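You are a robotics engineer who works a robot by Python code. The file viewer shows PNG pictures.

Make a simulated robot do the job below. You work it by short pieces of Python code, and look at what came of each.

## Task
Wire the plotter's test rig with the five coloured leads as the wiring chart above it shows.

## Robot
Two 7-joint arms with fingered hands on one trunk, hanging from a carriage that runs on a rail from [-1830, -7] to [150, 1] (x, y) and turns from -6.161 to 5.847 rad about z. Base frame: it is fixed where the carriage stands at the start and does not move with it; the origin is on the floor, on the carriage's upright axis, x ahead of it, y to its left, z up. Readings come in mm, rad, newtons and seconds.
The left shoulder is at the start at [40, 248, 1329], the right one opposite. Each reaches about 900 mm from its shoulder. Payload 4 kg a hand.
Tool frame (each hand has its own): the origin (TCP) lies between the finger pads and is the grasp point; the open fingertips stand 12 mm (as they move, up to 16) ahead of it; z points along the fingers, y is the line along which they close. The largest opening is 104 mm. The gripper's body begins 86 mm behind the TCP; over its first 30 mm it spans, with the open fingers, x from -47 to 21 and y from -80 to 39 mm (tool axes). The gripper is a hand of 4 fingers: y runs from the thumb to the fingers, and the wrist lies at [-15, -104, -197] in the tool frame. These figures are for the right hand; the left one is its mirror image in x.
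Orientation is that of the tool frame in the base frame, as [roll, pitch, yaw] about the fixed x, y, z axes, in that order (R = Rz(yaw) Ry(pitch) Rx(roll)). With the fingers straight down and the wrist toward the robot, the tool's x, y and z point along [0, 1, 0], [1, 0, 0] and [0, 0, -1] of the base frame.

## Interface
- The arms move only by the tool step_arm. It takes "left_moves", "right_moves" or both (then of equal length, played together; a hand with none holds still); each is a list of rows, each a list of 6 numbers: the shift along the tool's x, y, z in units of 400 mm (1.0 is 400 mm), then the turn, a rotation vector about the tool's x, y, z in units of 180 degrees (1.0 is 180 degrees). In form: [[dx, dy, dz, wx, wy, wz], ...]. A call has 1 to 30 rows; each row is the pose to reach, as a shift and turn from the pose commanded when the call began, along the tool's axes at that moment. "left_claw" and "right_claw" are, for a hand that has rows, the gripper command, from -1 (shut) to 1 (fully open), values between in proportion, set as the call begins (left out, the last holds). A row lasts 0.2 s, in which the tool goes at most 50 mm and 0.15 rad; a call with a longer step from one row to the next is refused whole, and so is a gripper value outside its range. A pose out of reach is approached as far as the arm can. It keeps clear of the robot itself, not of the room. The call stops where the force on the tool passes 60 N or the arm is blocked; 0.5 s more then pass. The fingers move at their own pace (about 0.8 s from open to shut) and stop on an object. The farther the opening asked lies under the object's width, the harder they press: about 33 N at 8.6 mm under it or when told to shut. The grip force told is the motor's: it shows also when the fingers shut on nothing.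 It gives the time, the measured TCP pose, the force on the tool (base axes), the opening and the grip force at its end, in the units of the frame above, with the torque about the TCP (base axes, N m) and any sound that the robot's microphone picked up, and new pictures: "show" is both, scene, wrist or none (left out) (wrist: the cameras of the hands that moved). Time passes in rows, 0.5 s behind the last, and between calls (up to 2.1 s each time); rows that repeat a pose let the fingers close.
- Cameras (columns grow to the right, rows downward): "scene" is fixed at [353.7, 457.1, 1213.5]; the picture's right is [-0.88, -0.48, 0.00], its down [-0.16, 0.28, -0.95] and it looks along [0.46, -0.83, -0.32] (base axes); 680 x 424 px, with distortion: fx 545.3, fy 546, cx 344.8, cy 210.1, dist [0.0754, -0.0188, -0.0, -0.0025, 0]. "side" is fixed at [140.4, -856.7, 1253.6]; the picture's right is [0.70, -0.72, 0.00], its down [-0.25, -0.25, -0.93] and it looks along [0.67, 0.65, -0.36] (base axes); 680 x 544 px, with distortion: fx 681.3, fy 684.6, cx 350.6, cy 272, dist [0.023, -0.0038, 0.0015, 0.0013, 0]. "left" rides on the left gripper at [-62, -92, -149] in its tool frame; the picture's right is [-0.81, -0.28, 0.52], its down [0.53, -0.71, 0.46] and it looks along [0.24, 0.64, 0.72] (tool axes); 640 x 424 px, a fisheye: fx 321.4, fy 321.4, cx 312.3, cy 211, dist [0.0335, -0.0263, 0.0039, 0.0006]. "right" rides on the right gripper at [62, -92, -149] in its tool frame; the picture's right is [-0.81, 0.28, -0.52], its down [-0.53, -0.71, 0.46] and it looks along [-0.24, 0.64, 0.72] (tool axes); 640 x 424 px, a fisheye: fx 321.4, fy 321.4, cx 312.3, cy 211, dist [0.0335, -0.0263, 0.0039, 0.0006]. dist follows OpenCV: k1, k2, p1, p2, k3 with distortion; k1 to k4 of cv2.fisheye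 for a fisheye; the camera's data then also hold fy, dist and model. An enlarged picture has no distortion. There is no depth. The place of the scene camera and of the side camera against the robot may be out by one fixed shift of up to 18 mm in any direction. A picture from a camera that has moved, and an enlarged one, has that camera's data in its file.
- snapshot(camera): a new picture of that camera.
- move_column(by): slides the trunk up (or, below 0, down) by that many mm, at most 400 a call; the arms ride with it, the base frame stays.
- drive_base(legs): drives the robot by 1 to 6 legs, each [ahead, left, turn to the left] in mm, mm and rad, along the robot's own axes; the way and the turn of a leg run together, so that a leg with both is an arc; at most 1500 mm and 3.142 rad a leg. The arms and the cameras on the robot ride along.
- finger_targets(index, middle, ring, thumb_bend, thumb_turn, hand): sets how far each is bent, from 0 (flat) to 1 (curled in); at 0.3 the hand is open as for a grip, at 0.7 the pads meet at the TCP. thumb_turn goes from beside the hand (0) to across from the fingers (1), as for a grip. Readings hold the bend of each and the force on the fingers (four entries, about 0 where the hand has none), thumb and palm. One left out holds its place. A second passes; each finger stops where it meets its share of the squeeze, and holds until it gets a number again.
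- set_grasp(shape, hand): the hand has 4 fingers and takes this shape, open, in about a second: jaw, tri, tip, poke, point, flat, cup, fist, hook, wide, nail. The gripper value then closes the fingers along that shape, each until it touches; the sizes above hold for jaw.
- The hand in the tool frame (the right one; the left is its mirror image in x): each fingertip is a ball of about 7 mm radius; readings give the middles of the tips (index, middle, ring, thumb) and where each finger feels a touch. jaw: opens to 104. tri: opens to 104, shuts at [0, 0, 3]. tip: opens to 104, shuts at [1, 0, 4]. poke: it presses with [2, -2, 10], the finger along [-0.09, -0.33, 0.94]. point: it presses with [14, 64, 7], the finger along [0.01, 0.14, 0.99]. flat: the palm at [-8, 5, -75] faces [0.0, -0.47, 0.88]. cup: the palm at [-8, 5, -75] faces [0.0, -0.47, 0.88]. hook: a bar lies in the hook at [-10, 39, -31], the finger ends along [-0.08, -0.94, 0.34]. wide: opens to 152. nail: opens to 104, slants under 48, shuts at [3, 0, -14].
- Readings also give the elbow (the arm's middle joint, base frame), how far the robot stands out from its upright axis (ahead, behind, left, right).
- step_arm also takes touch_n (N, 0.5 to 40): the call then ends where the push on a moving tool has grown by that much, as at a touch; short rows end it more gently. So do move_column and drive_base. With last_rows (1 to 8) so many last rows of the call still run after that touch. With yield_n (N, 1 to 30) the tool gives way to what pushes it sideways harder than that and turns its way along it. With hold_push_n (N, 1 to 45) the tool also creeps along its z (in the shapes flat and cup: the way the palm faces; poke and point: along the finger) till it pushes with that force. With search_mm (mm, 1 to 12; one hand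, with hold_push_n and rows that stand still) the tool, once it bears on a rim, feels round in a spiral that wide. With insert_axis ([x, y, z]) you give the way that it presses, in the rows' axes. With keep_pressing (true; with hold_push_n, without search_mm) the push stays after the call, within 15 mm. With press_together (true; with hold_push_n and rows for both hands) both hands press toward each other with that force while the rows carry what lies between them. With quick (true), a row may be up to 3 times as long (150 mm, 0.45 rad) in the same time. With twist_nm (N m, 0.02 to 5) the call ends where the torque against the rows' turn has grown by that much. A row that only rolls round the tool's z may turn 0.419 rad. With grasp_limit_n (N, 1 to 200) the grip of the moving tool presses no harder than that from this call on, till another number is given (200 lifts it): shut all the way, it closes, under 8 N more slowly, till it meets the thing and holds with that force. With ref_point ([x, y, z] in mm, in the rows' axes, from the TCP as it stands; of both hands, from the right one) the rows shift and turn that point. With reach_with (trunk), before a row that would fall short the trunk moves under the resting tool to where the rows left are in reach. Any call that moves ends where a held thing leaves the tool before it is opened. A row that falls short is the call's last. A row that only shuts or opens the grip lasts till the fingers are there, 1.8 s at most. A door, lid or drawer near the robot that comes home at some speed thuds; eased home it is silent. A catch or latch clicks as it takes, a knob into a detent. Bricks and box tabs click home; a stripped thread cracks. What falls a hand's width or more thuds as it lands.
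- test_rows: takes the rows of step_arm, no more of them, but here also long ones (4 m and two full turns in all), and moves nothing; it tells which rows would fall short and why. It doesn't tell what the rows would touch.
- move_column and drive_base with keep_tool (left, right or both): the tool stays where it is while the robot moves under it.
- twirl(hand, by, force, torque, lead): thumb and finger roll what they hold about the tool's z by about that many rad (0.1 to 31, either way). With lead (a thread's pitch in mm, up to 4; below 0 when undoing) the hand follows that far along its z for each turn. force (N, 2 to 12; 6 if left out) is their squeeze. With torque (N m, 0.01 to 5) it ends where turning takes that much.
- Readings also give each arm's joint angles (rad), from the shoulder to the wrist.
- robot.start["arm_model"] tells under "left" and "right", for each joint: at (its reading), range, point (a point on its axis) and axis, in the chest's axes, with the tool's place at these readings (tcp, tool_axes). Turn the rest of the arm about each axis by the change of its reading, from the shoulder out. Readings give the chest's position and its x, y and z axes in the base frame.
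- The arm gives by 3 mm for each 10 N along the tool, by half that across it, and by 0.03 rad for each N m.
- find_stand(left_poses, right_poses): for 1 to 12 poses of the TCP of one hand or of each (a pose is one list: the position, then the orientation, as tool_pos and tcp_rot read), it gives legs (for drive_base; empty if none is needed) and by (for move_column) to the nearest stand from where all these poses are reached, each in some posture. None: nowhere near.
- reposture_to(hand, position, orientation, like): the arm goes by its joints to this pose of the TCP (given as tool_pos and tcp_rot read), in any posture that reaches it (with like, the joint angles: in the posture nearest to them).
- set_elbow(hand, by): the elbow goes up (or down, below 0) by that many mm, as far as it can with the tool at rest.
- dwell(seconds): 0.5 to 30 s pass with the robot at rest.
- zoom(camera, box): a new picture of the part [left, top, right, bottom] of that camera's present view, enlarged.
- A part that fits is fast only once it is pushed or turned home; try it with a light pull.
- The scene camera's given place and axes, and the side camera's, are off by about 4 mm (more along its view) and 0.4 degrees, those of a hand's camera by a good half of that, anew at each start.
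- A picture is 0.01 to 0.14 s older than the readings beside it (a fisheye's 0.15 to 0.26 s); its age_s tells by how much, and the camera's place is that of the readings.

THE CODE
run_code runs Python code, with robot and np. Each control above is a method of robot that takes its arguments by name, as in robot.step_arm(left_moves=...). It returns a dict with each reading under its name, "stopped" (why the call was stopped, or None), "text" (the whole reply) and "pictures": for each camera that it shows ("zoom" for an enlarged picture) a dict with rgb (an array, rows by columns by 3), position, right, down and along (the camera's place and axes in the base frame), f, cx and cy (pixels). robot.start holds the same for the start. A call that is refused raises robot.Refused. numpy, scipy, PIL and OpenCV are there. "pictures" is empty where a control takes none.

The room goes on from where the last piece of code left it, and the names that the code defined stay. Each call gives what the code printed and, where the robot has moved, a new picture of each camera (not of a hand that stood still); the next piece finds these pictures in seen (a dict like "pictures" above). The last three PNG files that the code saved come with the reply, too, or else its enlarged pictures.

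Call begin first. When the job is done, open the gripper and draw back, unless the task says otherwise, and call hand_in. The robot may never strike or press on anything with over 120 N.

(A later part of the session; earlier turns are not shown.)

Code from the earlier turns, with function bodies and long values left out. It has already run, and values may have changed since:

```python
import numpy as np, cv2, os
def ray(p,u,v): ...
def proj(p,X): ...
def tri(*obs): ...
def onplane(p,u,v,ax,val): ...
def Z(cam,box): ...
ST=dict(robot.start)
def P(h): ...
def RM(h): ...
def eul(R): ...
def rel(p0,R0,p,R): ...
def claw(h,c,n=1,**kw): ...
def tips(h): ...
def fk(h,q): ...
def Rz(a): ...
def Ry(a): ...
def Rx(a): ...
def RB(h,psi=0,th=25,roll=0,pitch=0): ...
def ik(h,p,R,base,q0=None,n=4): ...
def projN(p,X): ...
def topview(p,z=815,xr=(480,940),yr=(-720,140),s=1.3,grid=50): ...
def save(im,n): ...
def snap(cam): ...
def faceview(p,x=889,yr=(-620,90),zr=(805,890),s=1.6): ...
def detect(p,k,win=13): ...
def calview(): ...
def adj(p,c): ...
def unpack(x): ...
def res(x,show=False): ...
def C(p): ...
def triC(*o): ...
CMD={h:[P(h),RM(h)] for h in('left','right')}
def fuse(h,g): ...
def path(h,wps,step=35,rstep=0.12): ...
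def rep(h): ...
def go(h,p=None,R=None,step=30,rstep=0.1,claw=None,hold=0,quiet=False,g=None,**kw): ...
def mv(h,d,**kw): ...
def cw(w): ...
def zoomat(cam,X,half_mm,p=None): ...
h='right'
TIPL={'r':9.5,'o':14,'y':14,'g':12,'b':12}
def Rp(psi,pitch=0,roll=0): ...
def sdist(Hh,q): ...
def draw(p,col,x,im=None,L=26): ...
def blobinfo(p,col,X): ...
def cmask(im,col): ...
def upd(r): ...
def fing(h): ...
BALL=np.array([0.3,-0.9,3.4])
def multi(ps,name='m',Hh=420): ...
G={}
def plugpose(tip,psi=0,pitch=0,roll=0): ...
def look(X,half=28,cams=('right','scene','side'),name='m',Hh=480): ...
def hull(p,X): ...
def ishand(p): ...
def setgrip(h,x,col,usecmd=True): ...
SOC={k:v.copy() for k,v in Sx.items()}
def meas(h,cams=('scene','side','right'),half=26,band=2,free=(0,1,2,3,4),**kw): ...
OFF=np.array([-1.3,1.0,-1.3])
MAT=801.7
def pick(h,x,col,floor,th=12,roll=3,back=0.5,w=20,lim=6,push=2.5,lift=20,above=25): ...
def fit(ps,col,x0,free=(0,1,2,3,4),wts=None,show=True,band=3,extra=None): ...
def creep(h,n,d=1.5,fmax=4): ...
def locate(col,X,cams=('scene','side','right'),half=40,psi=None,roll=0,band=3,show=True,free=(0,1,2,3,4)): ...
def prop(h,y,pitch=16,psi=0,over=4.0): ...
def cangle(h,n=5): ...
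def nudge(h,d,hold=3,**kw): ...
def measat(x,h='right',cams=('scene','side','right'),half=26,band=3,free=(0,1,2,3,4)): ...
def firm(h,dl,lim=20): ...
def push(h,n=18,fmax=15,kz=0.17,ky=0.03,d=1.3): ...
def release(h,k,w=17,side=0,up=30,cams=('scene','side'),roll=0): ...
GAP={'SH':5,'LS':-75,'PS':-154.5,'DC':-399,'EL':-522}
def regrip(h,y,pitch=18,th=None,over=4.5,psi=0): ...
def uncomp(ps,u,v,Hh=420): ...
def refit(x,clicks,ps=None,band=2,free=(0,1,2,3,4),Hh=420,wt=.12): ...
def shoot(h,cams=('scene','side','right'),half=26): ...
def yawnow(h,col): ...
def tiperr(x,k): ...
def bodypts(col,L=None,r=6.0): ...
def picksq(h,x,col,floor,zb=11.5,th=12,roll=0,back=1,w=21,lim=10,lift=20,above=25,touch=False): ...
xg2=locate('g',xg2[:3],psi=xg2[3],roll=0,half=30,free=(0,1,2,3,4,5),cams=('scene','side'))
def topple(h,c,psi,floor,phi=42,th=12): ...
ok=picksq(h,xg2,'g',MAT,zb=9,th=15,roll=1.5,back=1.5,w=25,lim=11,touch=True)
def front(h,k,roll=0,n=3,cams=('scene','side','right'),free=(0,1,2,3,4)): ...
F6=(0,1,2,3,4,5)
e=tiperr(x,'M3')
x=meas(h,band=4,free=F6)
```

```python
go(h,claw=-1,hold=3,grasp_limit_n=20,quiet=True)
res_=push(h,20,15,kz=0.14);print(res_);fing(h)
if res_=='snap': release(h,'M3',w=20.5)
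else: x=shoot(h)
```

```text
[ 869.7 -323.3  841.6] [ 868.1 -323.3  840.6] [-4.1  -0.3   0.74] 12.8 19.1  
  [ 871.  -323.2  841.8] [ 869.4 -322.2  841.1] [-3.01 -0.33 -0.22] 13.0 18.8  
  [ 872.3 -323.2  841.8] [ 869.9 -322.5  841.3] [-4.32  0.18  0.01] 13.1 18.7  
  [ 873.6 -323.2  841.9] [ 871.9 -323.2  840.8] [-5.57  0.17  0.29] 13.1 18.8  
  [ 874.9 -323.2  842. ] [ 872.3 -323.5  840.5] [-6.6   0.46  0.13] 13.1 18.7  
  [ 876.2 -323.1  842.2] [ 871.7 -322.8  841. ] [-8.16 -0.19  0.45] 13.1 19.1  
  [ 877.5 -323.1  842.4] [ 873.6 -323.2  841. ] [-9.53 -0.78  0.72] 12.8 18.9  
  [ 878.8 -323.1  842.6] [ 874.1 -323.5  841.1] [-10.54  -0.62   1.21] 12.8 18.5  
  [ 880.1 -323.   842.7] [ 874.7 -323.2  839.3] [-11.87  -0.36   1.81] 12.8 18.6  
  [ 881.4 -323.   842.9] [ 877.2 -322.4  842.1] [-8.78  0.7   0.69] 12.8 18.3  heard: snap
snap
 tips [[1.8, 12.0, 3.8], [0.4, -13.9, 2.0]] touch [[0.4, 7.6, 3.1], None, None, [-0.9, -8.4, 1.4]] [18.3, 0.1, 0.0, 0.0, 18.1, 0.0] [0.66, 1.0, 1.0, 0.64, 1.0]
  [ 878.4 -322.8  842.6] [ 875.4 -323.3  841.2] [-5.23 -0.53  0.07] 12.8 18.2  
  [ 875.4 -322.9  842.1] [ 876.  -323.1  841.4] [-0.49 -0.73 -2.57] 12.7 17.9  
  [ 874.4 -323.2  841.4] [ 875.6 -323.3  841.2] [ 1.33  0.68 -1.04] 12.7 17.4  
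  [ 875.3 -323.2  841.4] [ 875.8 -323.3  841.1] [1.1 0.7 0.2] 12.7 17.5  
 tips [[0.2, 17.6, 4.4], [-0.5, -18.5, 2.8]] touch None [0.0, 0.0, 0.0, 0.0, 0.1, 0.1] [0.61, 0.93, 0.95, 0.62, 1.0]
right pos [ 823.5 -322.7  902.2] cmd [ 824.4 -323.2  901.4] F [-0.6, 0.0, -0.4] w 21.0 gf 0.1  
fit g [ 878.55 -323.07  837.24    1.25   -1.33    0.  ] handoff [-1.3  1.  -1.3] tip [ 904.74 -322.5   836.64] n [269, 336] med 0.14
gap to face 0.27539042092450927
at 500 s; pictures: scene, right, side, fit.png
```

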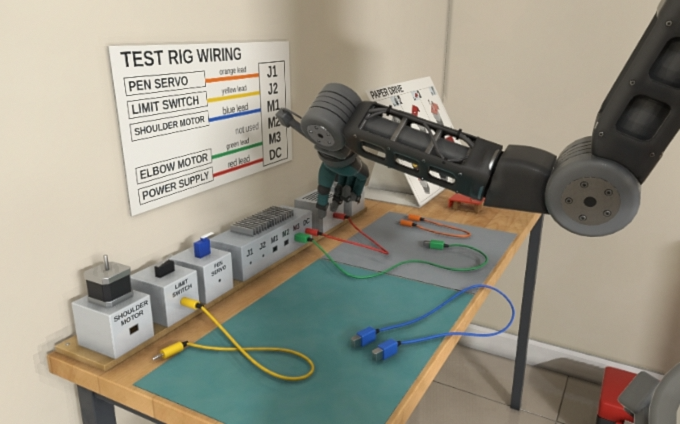

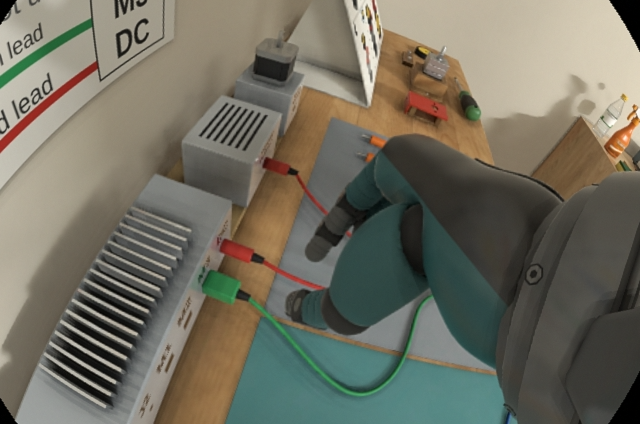

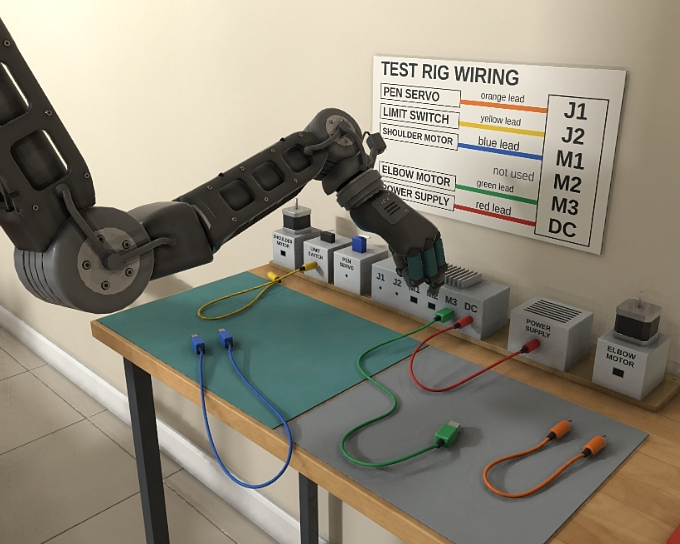

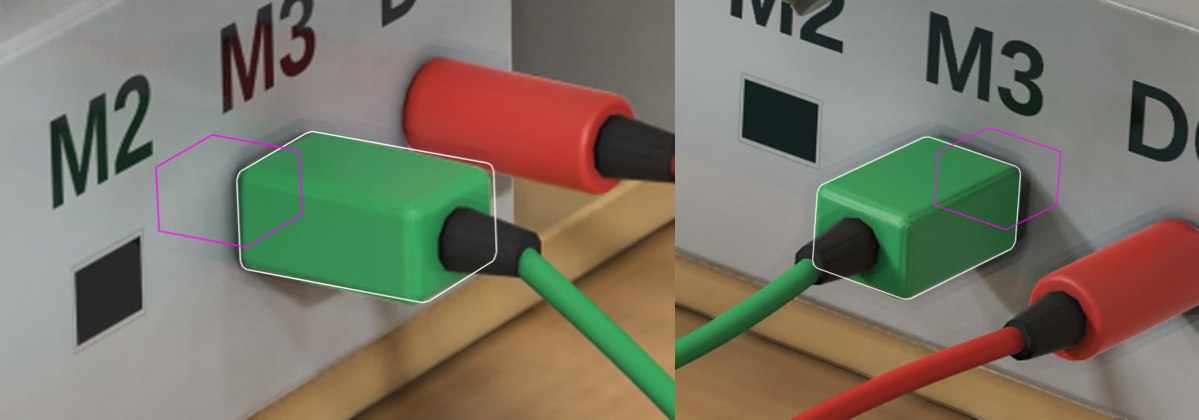

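```python
go(h,[760,-540,880],RB(h,10,15),claw=cw(22),hold=2)
xo1=locate('o',[771,-563.3,809.3],psi=-2.5,half=30,show=False)
ok=pick(h,xo1,'o',MAT,roll=2)
if ok:
    x=meas(h,band=3.5,show=False);setgrip(h,x,'o')
    out=regrip(h,GAP['EL'],th=30,pitch=17)
```

```text
right pos [ 761.7 -540.1  880.8] cmd [ 760.4 -540.   880.2] F [-0.22, -0.28, -0.04] w 20.5 gf 0.1  
[[773.2, -563.9, 809.3], [775.4, -564.0, 809.3], [773.1, -561.5, 809.3]]
fit o [ 771.56 -563.65  809.35   -1.67    0.03    0.  ] handoff [0.1  3.25 1.34] tip [ 798.55 -564.44  809.37] n [242, 248, 246] med 0.06
right pos [ 768.6 -562.7  816.7] cmd [ 768.7 -563.6  817.4] F [-0.5, 0.6, 0.1] w 19.9 gf 0.1  
right pos [ 769.5 -564.4  814.2] cmd [ 768.7 -563.6  814.2] F [0.0, -0.5, 0.0] w 20.6 gf 0.0 STOP: stopped in row 7 (right hand): the force on the tool changed by as much as was asked; the commanded pose now lies on the row's line, as far along as the tool got 
 tips [[0.1, 17.1, 4.0], [-0.5, -18.5, 2.8]] touch [[-4.7, 18.3, 11.2], None, None, None] [0.5, 0.0, 0.0, 0.1, 0.0, 0.1] [0.61, 0.93, 0.95, 0.62, 1.0]
right pos [ 769.3 -563.6  813.8] cmd [ 769.3 -563.6  813.8] F [-1.23, 0.2, 2.13] w 7.6 gf 6.4  
 tips [[1.2, 11.1, 4.5], [-0.1, -11.6, 2.7]] touch [[0.9, 5.9, 4.8], None, None, [-0.1, -5.7, 5.3]] [5.9, 0.0, 0.1, 0.0, 6.7, 0.0] [0.67, 1.0, 1.0, 0.68, 1.0]
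right pos [ 768.3 -563.2  833.8] cmd [ 769.3 -563.6  833.8] F [0.5, -0.5, 0.0] w 7.6 gf 5.6  
 tips [[1.2, 11.1, 4.5], [1.0, -11.2, 3.1]] touch [[1.5, 5.9, 4.7], None, None, [0.0, -5.4, 4.0]] [5.6, 0.0, 0.1, 0.0, 5.6, 0.0] [0.67, 1.0, 1.0, 0.68, 1.0]
fit o [ 772.88 -564.71  829.15   -0.54    1.55    0.  ] handoff [-1.13  2.01  0.11] tip [ 799.87 -564.97  829.88] n [120, 89, 258] med 0.11
in hand: centre [2.57 1.17 5.26] tip [29.11  0.67 10.19] axis [ 0.98 -0.02  0.18]
right pos [ 877.4 -521.4  817.4] cmd [ 877.7 -520.9  818. ] F [0.3, 0.3, 0.6] w 7.6 gf 5.9  
 tips [[1.2, 11.1, 4.5], [1.0, -11.2, 3.1]] touch [[0.3, 6.5, 4.8], None, None, [-0.5, -4.9, 5.1]] [5.6, 0.0, 0.1, 0.0, 5.6, 0.0] [0.67, 1.0, 1.0, 0.68, 1.0]
right pos [ 877.3 -522.2  812.6] cmd [ 877.6 -520.9  812.6] F [0.2, 0.4, 0.7] w 15.6 gf 0.0 STOP: stopped in row 11 (right hand): the force on the tool changed by as much as was asked; the commanded pose now lies on the row's line, as far along as the tool got 
 tips [[0.1, 16.3, 3.4], [0.1, -16.5, 2.2]] touch [[-4.6, 16.0, 10.5], None, None, None] [0.5, 0.0, 0.1, 0.0, 0.0, 0.0] [0.63, 0.93, 0.95, 0.65, 1.0]
fit o [ 878.96 -518.02  814.99   13.16    6.17    0.  ] handoff [0.74 0.92 5.63] tip [ 905.1  -511.91  817.89] n [110, 0, 314] med 0.43
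plug-ball in plug axes [-0.2   4.46  3.89]
at 525 s; pictures: scene, right, side, fit.png
```

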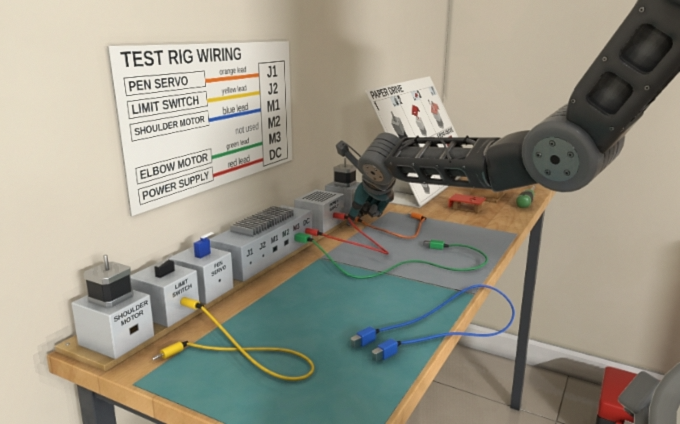

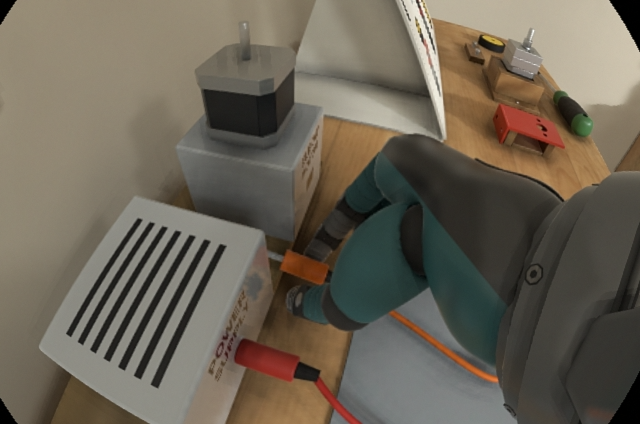

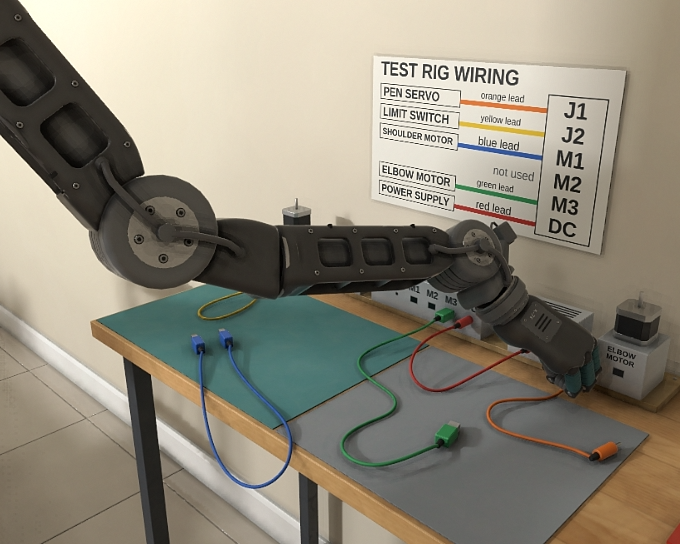

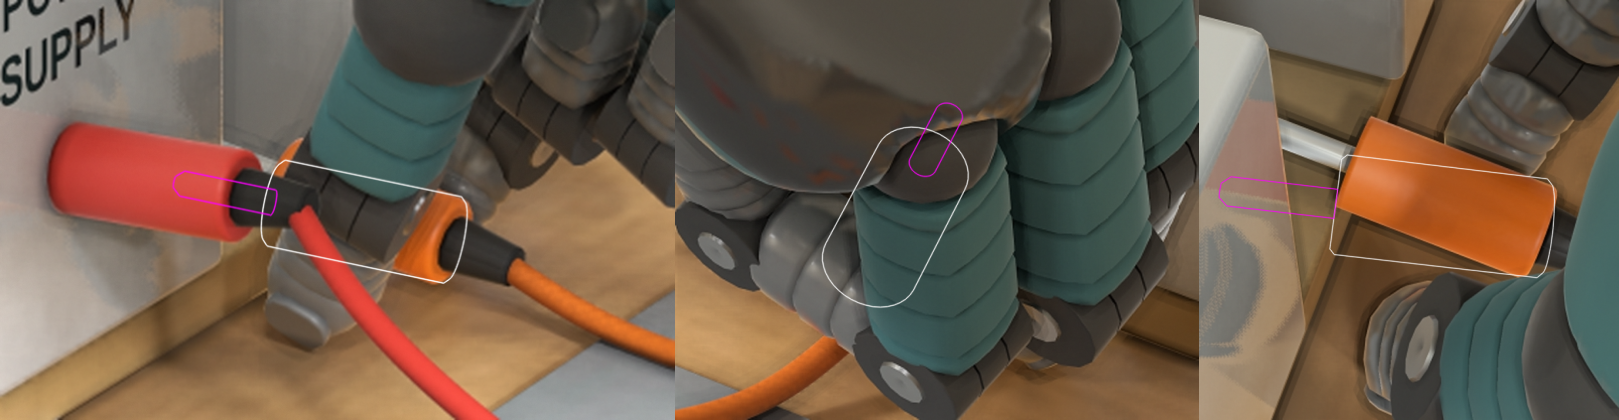

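```python
a=G['ps'][2];hsv=cv2.cvtColor(np.ascontiguousarray(a['rgb']),cv2.COLOR_RGB2HSV)
print([hsv[v,u].tolist() for u,v in[(280,260),(450,330),(330,330),(240,400),(400,130),(330,200)]])
def cmask(im,col):
    hsv=cv2.cvtColor(np.ascontiguousarray(im),cv2.COLOR_RGB2HSV);H,S,V=[hsv[...,i].astype(int) for i in range(3)]
    m={'r':((H<7)|(H>172))&(S>95)&(V>60),'o':(H>=7)&(H<15)&(((S>200)&(V>100))|((S>165)&(V>190))),'y':(H>21)&(H<35)&(((S>130)&(V>90))|((S>60)&(V>230))),'g':(H>52)&(H<78)&(S>110)&(V>45),'b':(H>103)&(H<122)&(S>100)&(V>60)}[col]
    return cv2.morphologyEx(m.astype('u1'),cv2.MORPH_OPEN,np.ones((3,3)))
x=fit(G['ps'],'o',[880,-522,813.8,0,11,0],band=2.5,show=False)
dl=Rp(*x[3:]).T@(x[:3]+OFF-P(h)-RM(h)@BALL);print(dl)
mv(h,[-0.5,-0.5,1.6],quiet=True)
go(h,claw=-1,hold=6,grasp_limit_n=10,quiet=True);cangle(h,3)
mv(h,[-3,0,8],step=2,hold=1);cangle(h,3)
mv(h,[-40,-15,25],step=8,hold=1)
G['c']=np.array([2,0,1.5]);G['R']=CMD[h][1].T@Rp(0,11,0)
x=meas(h,band=3.5);setgrip(h,x,'o')
```

```text
[[11, 172, 221], [11, 218, 180], [11, 211, 167], [15, 165, 88], [14, 133, 92], [14, 154, 58]]
fit o [ 881.76 -524.91  813.87   -0.93   10.09    0.  ] handoff [-0.81  1.08 -0.89] tip [ 908.34 -525.34  818.6 ] n [66, 0, 365] med 0.04
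[ 1.7  -2.66  2.48]
 touch [[0.8, 6.9, 2.9], [1.2, -4.9, 2.2]] tips [[1.6, 11.2, 3.4], [0.0, -10.4, 1.4]] ang [-7.  8.] w 9.9 N 9.1
right pos [ 876.  -521.6  821. ] cmd [ 874.1 -521.4  822.2] F [-0.7, 0.8, 0.2] w 9.9 gf 10.0  
 touch [[1.3, 7.3, 2.8], [0.6, -4.6, 1.5]] tips [[1.6, 11.2, 3.4], [0.0, -10.4, 1.4]] ang [-9.  1.] w 9.9 N 9.0
right pos [ 835.3 -536.2  846. ] cmd [ 834.4 -536.3  846.9] F [0.5, 0.0, 0.2] w 9.9 gf 9.5  
fit o [ 839.47 -540.03  847.86    1.79   12.69   -0.  ] handoff [-0.45  1.65 -2.31] tip [ 865.8  -539.21  853.79] n [70, 0, 231] med 0.05
in hand: centre [4.92 3.64 1.62] tip [30.67  2.63  9.69] axis [ 0.95 -0.04  0.3 ]
at 534 s; pictures: scene, right, side, fit.png
```

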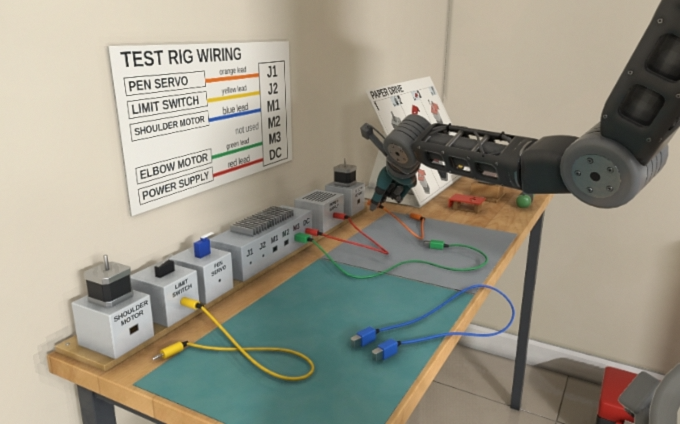

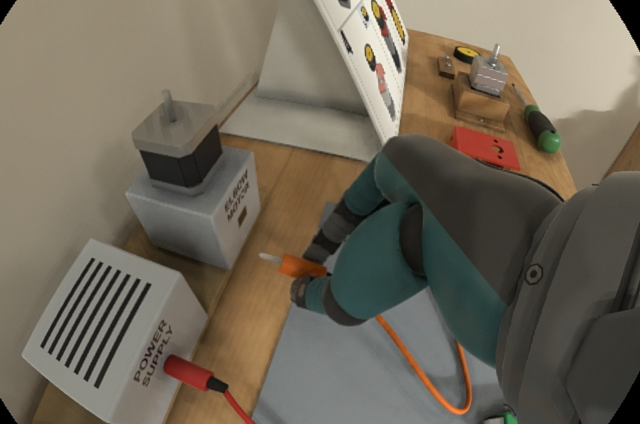

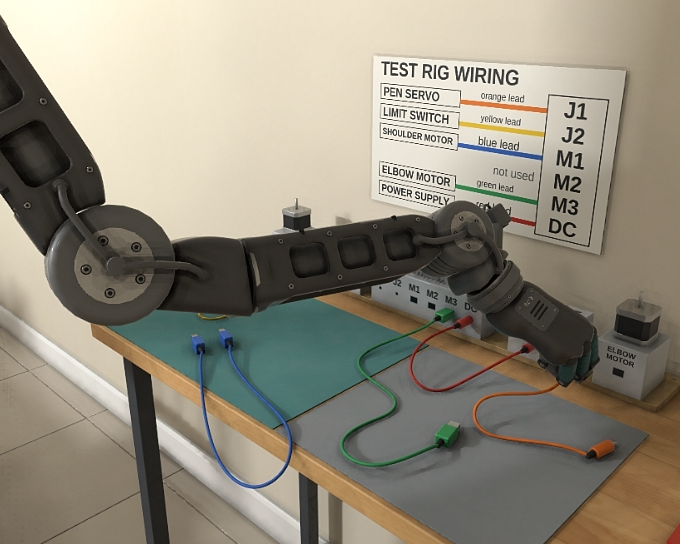

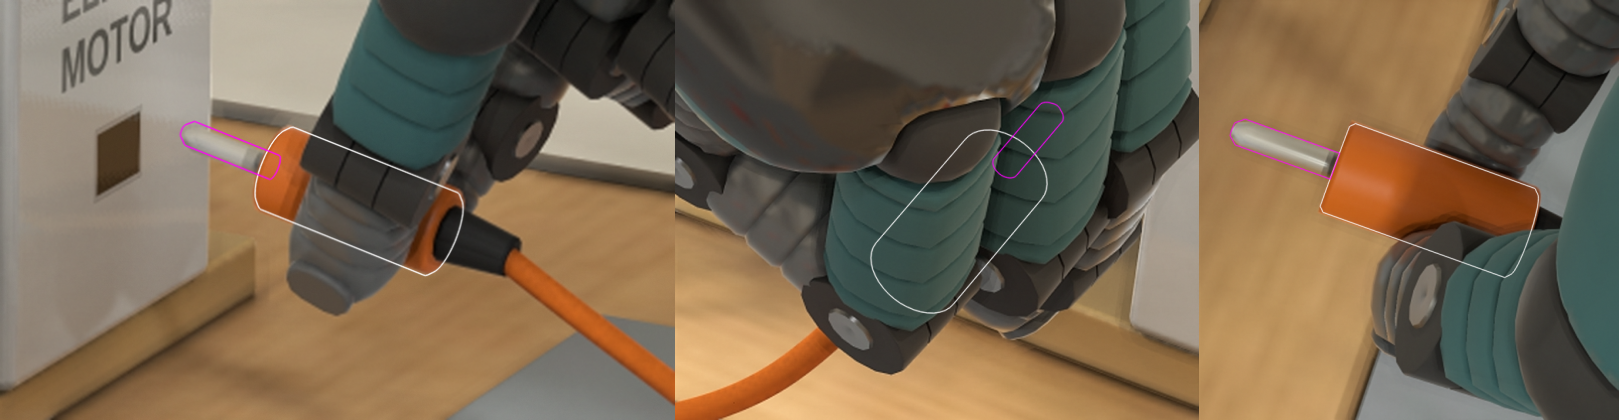

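```python
go(h,[810,-570,1020],step=14)
r=upd(robot.move_column(by=190));CMD[h][0]=P(h);CMD['left'][0]=P('left');rep(h);print(ST['chest position'],ST['trunk travel left (down, up)'])
upd(robot.dwell(seconds=1.5));fing(h)
```

```text
right pos [ 810.4 -569.7 1019.3] cmd [ 810.1 -569.9 1019.8] F [-0.2, 0.4, 0.6] w 9.9 gf 9.8  
right pos [ 809.9 -570.8 1209.9] cmd [ 809.9 -570.8 1209.9] F [-0.3, 0.0, -0.5] w 9.9 gf 9.6  
[145.6, -0.3, 1518.4] [-643.0, 120.0]
 tips [[1.6, 11.2, 3.4], [0.0, -10.4, 1.4]] touch [[0.6, 6.5, 2.8], None, None, [1.7, -5.0, 1.6]] [8.9, 0.0, 0.1, 0.0, 8.7, 0.1] [0.67, 1.0, 1.0, 0.67, 1.0]
at 542 s; pictures: scene, right, left, side
```

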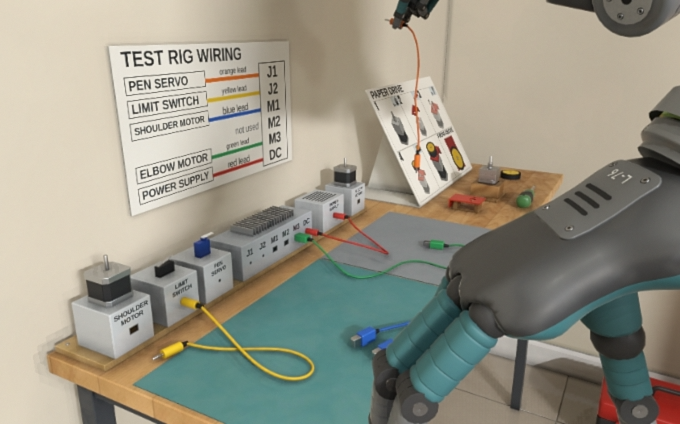

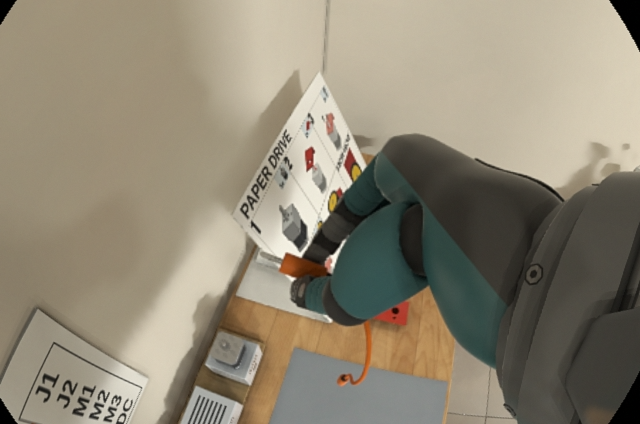

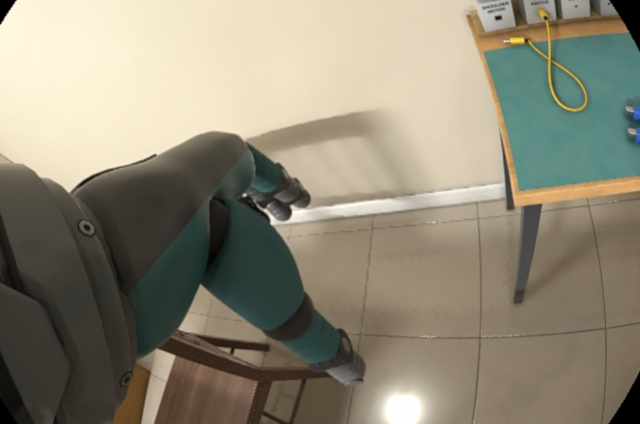

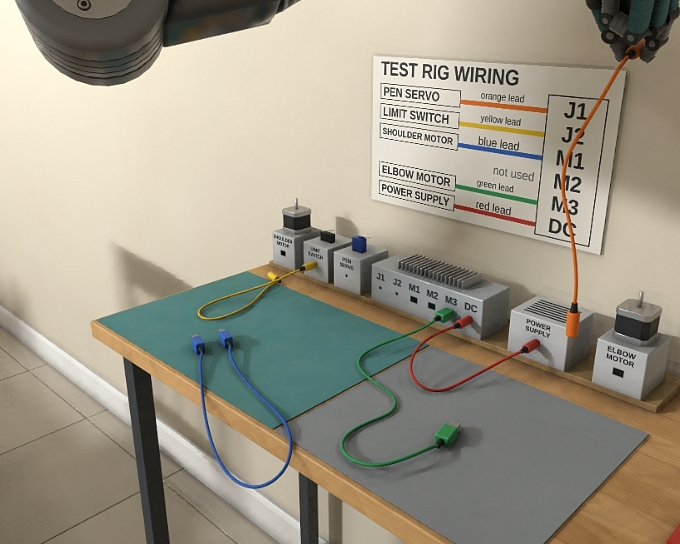

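```python
go(h,[825,-215,1210],step=14,hold=4)
r=upd(robot.move_column(by=-95));CMD[h][0]=P(h);rep(h)
go(h,CMD[h][0]+[-70,0,-30],step=8,quiet=True)
r=upd(robot.move_column(by=-95));CMD[h][0]=P(h);CMD['left'][0]=P('left');rep(h);print(ST['chest position'])
go(h,[745,-170,930],step=10,hold=2)
```

```text
right pos [ 825.1 -214.6 1210.9] cmd [ 825.  -214.9 1210.2] F [-0.19, 0.1, -0.33] w 9.9 gf 10.2  
right pos [ 823.7 -214.1 1116.3] cmd [ 823.7 -214.1 1116.3] F [0.3, -0.6, -0.2] w 9.9 gf 9.8  
right pos [ 755.2 -214.3  992.3] cmd [ 755.2 -214.3  992.3] F [-0.1, -0.2, 0.1] w 9.9 gf 10.1  
[144.4, 1.1, 1331.1]
right pos [ 743.6 -170.9  929.6] cmd [ 744.6 -170.2  929.9] F [0.3, 0.32, -0.56] w 9.9 gf 10.0
at 557 s; pictures: scene, right, left, side
```

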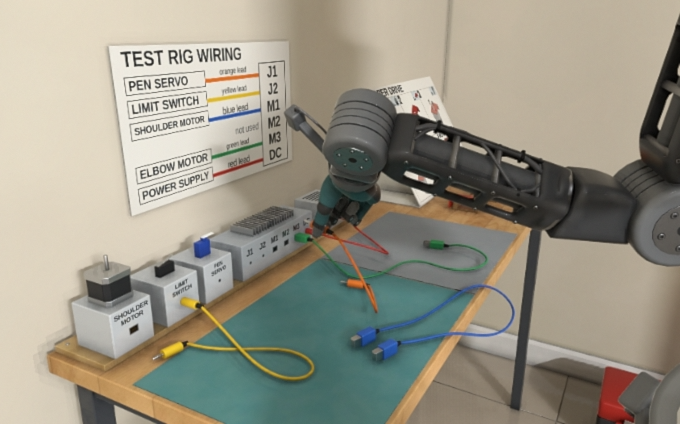

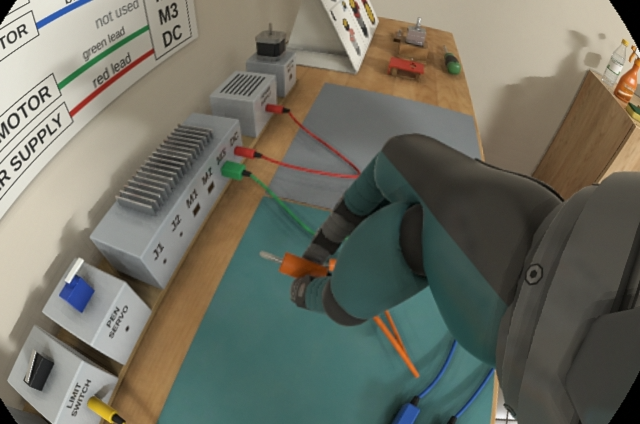

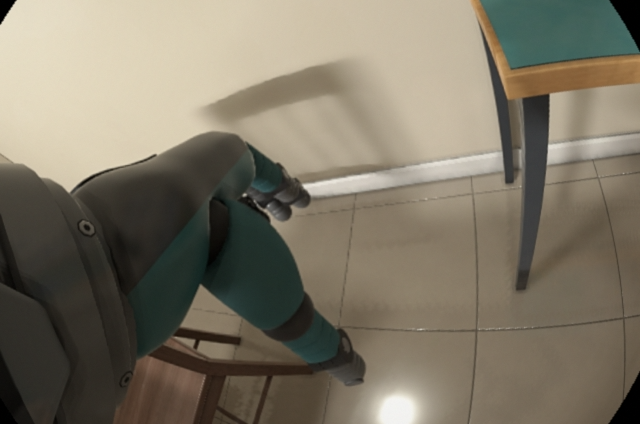

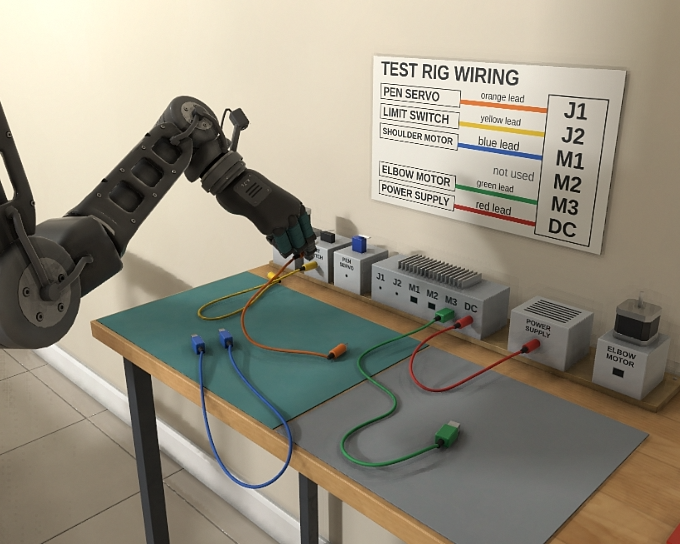

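```python
go(h,*plugpose(SOC['PS']+[-30,0,8],0,0,0),step=12,rstep=.06,hold=2);cangle(h,2)
x=meas(h,band=4)
```

```text
right pos [ 829.2 -107.5  844.3] cmd [ 828.9 -108.5  844.9] F [0.07, -0.3, 0.2] w 9.9 gf 10.0  
 touch [[1.0, 7.2, 3.0], [1.2, -5.1, 2.6]] tips [[1.6, 11.2, 3.4], [0.0, -10.4, 1.4]] ang [-6. 13.] w 9.9 N 8.8
fit o [ 831.96 -110.56  844.99   -2.22    0.81   -0.01] handoff [-0.84  1.06 -2.78] tip [ 858.94 -111.61  845.37] n [83, 52, 293] med 0.14
at 561 s; pictures: scene, right, side, fit.png
```

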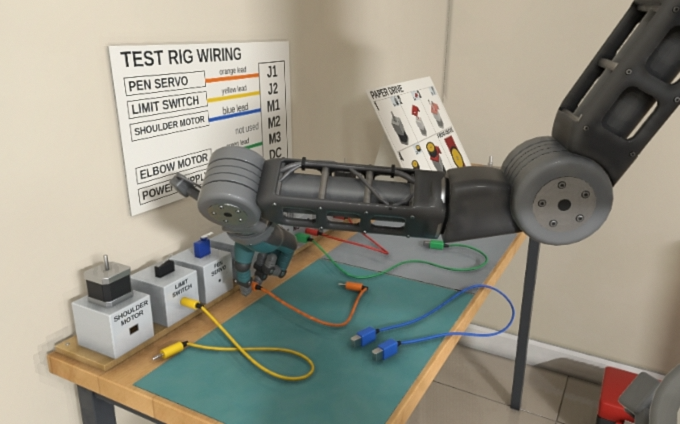

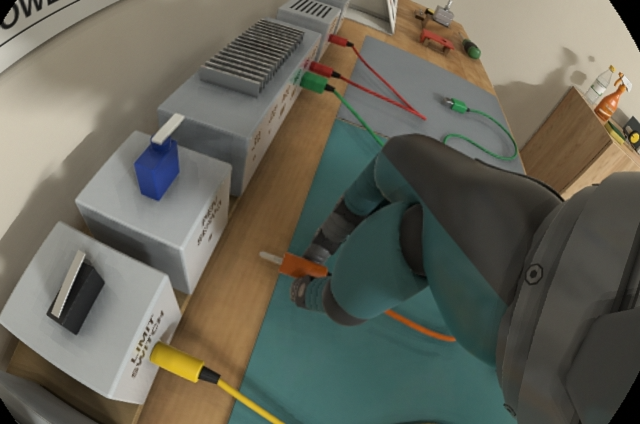

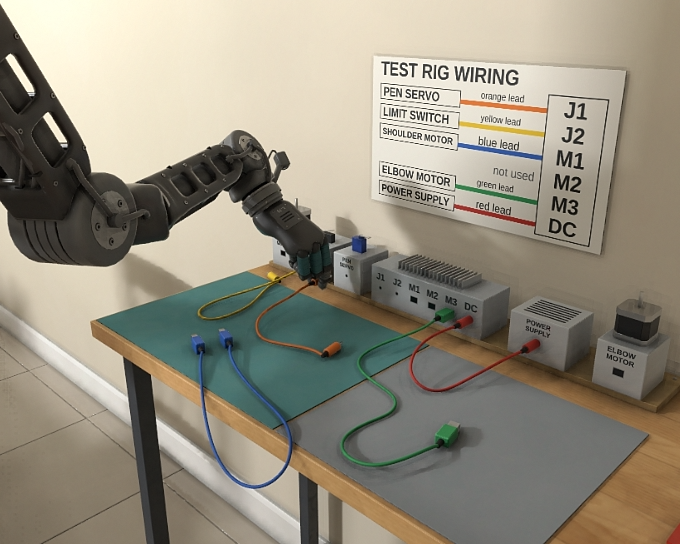

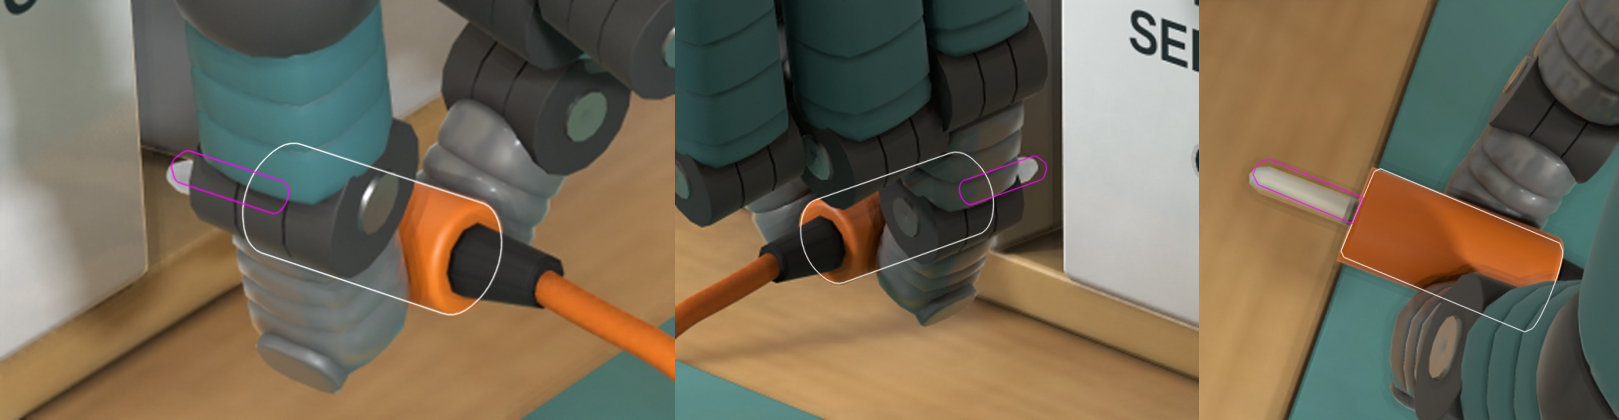

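```python
x=refit(x,[('tip',185,176),('tip',1026,170),('tip',1262,178),('back',548,284),('back',768,267)]);setgrip(h,x,'o')
go(h,*plugpose(SOC['PS']+[-8,0,0],0,0,x[5]),step=5,rstep=.04,quiet=True,g=0)
go(h,*plugpose(SOC['PS']+[-2.5,0,0],0,0,x[5]),step=1.5,hold=2,touch_n=2)
x=shoot(h)
```

```text
fit o [ 831.89 -110.38  844.9    -1.21    0.51   -0.01] handoff [-0.73  1.12 -2.4 ] tip [ 858.88 -110.96  845.14] n [85, 52, 290] med 0.12
click res [ 0.09 -0.4   0.44 -0.08  0.53 -0.11 -0.38 -0.1   0.38 -0.69]
in hand: centre [2.92 1.81 0.92] tip [28.76  1.36  8.73] axis [ 0.96 -0.02  0.29]
right pos [ 859.7 -109.9  835.2] cmd [ 858.3 -110.7  837.1] F [-0.13, -0.33, 0.06] w 9.9 gf 9.3
at 564 s; pictures: scene, right, side, fit.png
```

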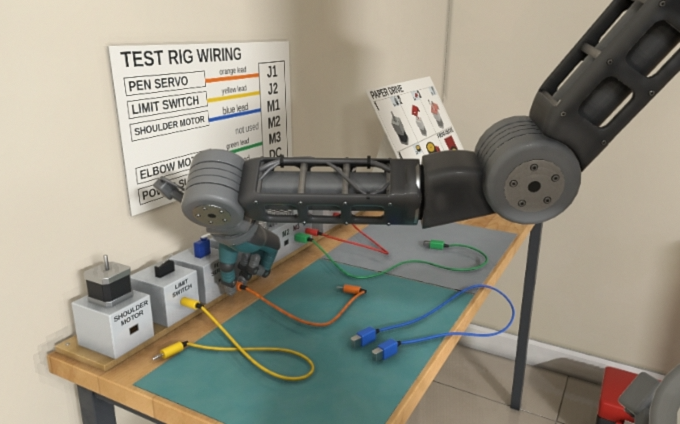

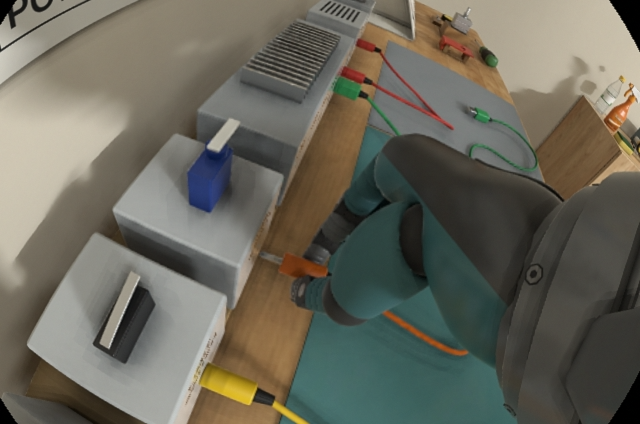

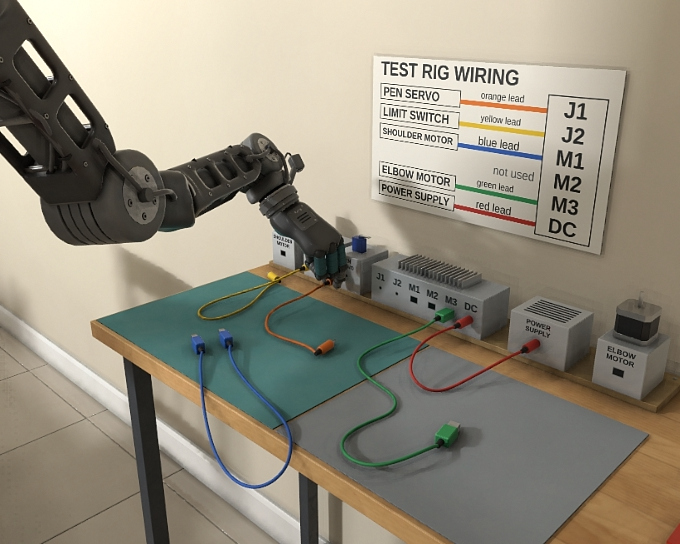

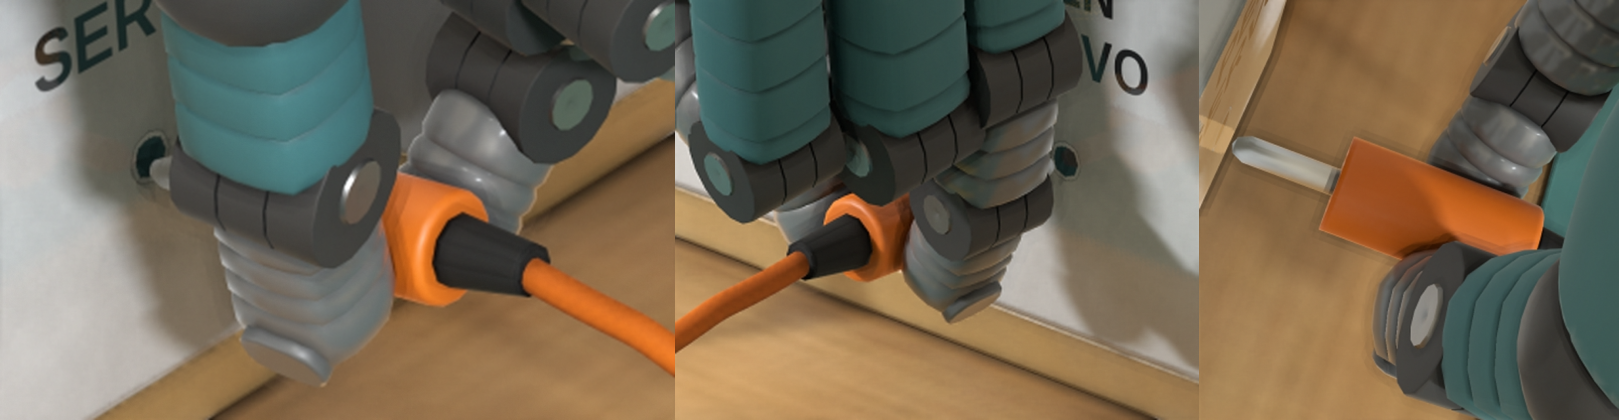

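```python
x=refit(x,[('tip',169,172),('tip',1245,150),('back',534,270),('back',797,262)]);setgrip(h,x,'o')
e=tiperr(x,'PS');print(e)
if np.hypot(e[1],e[2])<2:
    nudge(h,[0,-e[1],-e[2]],hold=1);G['zc']=0
    print(push(h,7,3,d=1.1));x=shoot(h)
```

```text
fit o [ 862.32 -111.99  836.7     0.12   -0.11   -0.01] handoff [-0.39 -0.38 -1.06] tip [ 889.32 -111.93  836.65] n [90, 77, 295] med 0.11
click res [ 0.03 -0.39  0.5  -0.37 -0.35  0.1   0.22 -0.26]
in hand: centre [3.75 1.18 1.49] tip [29.58  0.67  9.36] axis [ 0.96 -0.02  0.29]
[-1.53  0.68 -0.35]
  [ 858.3 -111.4  837.4] [ 859.4 -109.9  835. ] [ 0.3  0.4 -0.9] 9.9 9.0  
  [ 859.4 -111.4  837.4] [ 859.4 -111.1  835. ] [-0.26 -0.02 -0.23] 9.9 8.8  
  [ 860.5 -111.4  837.5] [ 859.3 -110.8  835.6] [-0.02  0.32 -0.26] 9.9 8.9  
  [ 861.6 -111.4  837.5] [ 861.3 -110.4  836.7] [-0.25  0.17 -0.16] 9.9 8.9  
  [ 862.7 -111.4  837.5] [ 863.1 -110.9  836.3] [-0.42  0.08  0.36] 9.9 8.9  
  [ 863.8 -111.4  837.5] [ 863.  -111.8  836.1] [-0.81 -0.13  0.51] 9.9 9.1  
  [ 864.9 -111.4  837.6] [ 864.1 -110.1  836.8] [-1.95 -0.34 -0.2 ] 9.9 9.0  
  [ 866.  -111.4  837.8] [ 865.  -111.   835.6] [-3.07  0.1  -0.17] 9.9 8.8  
force
at 571 s; pictures: scene, right, side, fit.png
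```

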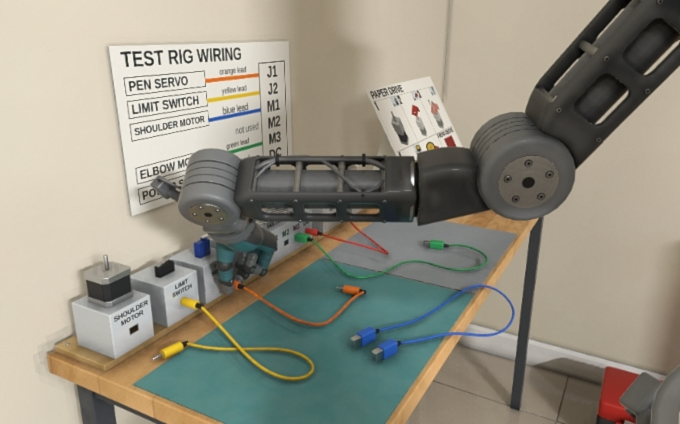

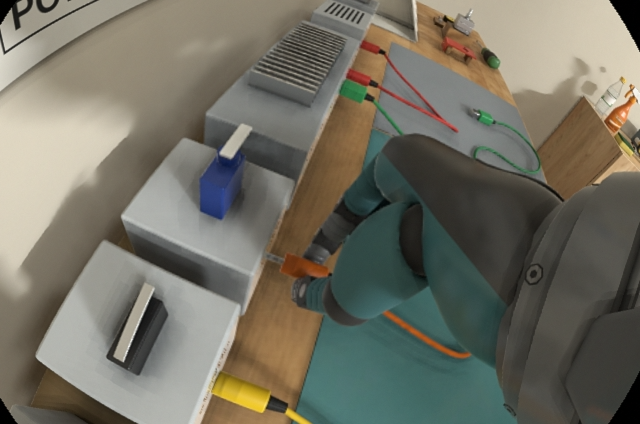

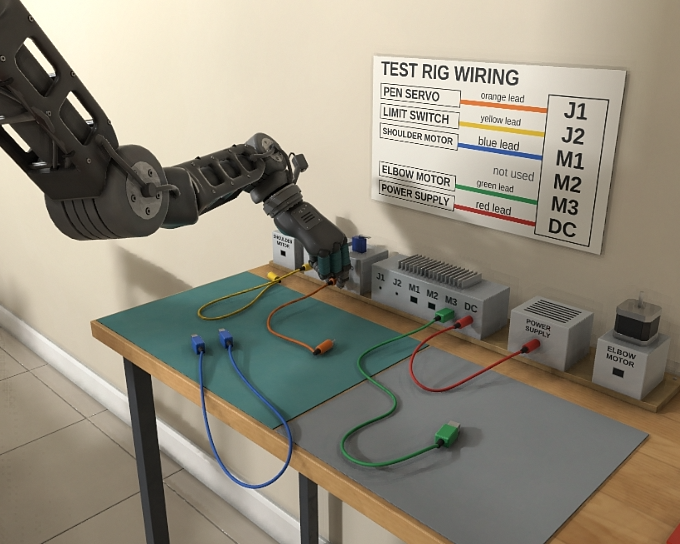

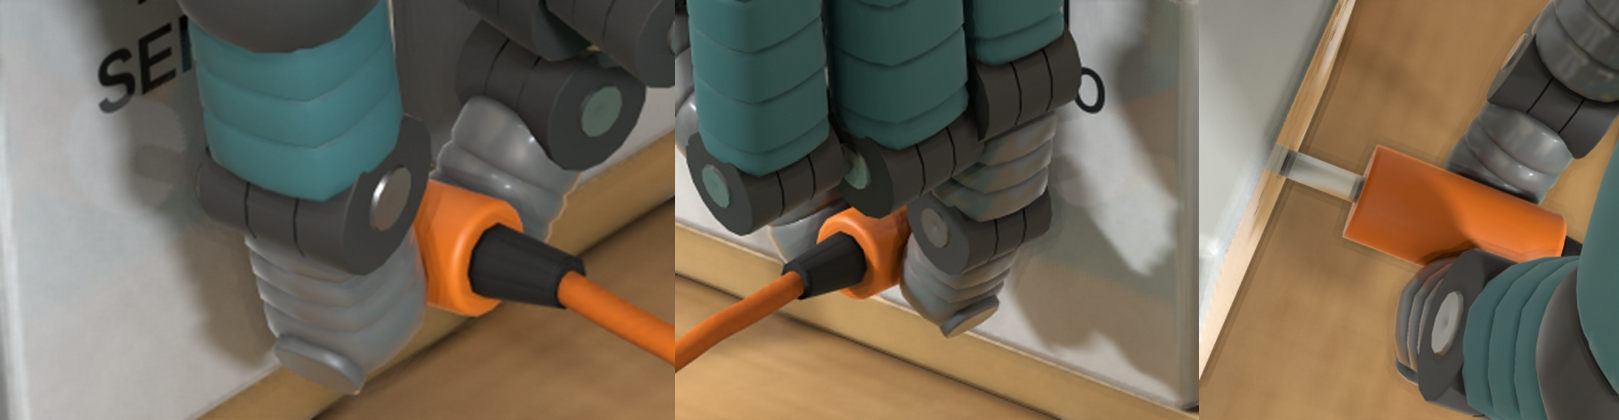

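```python
go(h,claw=-1,hold=3,grasp_limit_n=20,quiet=True)
res_=push(h,20,15,kz=0.2);print(res_);fing(h)
if res_=='snap':
    release(h,'PS')
    go(h,[790,-215,890],RB(h,15,15),claw=cw(22),hold=2)
    save(topview(C(snap('scene')),z=809,yr=(-500,140)),'top')
else: x=shoot(h)
```

```text
[ 867.3 -111.4  837.8] [ 865.3 -110.9  835.6] [-3.86 -0.63 -0.29] 8.5 17.4  
  [ 868.6 -111.3  838.2] [ 867.3 -112.1  835.6] [-2.59 -0.12 -0.34] 8.5 17.4  
  [ 869.9 -111.3  838.2] [ 867.5 -111.6  835.8] [-3.16 -0.23 -0.67] 8.5 17.4  
  [ 871.2 -111.3  838.2] [ 867.8 -112.   835.7] [-4.81  0.32 -0.82] 8.4 17.3  
  [ 872.5 -111.3  838.4] [ 868.4 -111.6  835.2] [-5.84  0.01 -0.45] 8.4 17.2  
  [ 873.8 -111.2  838.6] [ 868.9 -111.6  835.3] [-6.71  0.35 -0.17] 8.4 17.2  
  [ 875.1 -111.2  838.8] [ 868.9 -111.5  835.8] [-8.69 -0.36 -0.16] 8.4 17.4  
  [ 876.4 -111.1  839.2] [ 869.4 -111.4  835.8] [-10.33   0.55  -0.2 ] 8.4 16.9  
  [ 877.7 -111.1  839.5] [ 870.6 -111.   836.1] [-11.66  -0.22  -0.63] 8.4 17.1  
  [ 879.  -111.1  839.8] [ 870.9 -111.5  835. ] [-11.93  -0.25  -0.58] 8.4 16.9  
  [ 880.3 -111.1  839.8] [ 874.9 -110.5  835.6] [-9.14 -0.01 -0.49] 8.4 16.8  heard: snap
snap
 tips [[1.6, 11.2, 3.4], [1.0, -9.2, 2.1]] touch [[1.1, 6.9, 1.8], None, None, [1.3, -4.7, 2.3]] [16.8, 0.0, 0.1, 0.0, 17.2, 0.0] [0.67, 1.0, 1.0, 0.68, 1.0]
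  [ 877.3 -111.1  839.1] [ 875.  -110.3  835.9] [-5.3  -0.05 -1.42] 8.4 17.1  
  [ 874.3 -111.1  838.2] [ 873.4 -111.3  836.1] [-0.71  0.38 -1.83] 8.5 17.4  
  [ 873.3 -111.   837.7] [ 873.3 -111.3  835.8] [-0.55  0.09 -0.87] 8.5 17.2  
  [ 872.3 -110.9  837.4] [ 873.1 -111.4  835.8] [ 1.58  0.8  -1.01] 8.5 17.1  
  [ 873.2 -110.9  837.4] [ 873.4 -111.4  835.6] [ 1.5  0.6 -0.2] 8.5 17.2  
 tips [[0.1, 16.4, 4.0], [-0.3, -17.2, 2.4]] touch None [0.0, 0.0, 0.1, 0.0, 0.1, 0.0] [0.62, 0.93, 0.95, 0.63, 1.0]
right pos [ 821.9 -111.6  895.7] cmd [ 822.2 -111.2  896.2] F [-0.9, 1.0, -0.7] w 19.8 gf 0.1  
fit o [ 878.2  -112.37  836.97    0.06   -0.61    0.  ] handoff [-1.3  1.  -1.3] tip [ 905.2  -112.34  836.68] n [291, 178] med 0.1
gap to face -0.35978132575633026
right pos [ 790.  -214.2  889.8] cmd [ 790.  -214.8  890. ] F [-0.21, -0.46, 0.04] w 23.3 gf 0.0
at 595 s; pictures: scene, right, side, fit.png, top.png
```

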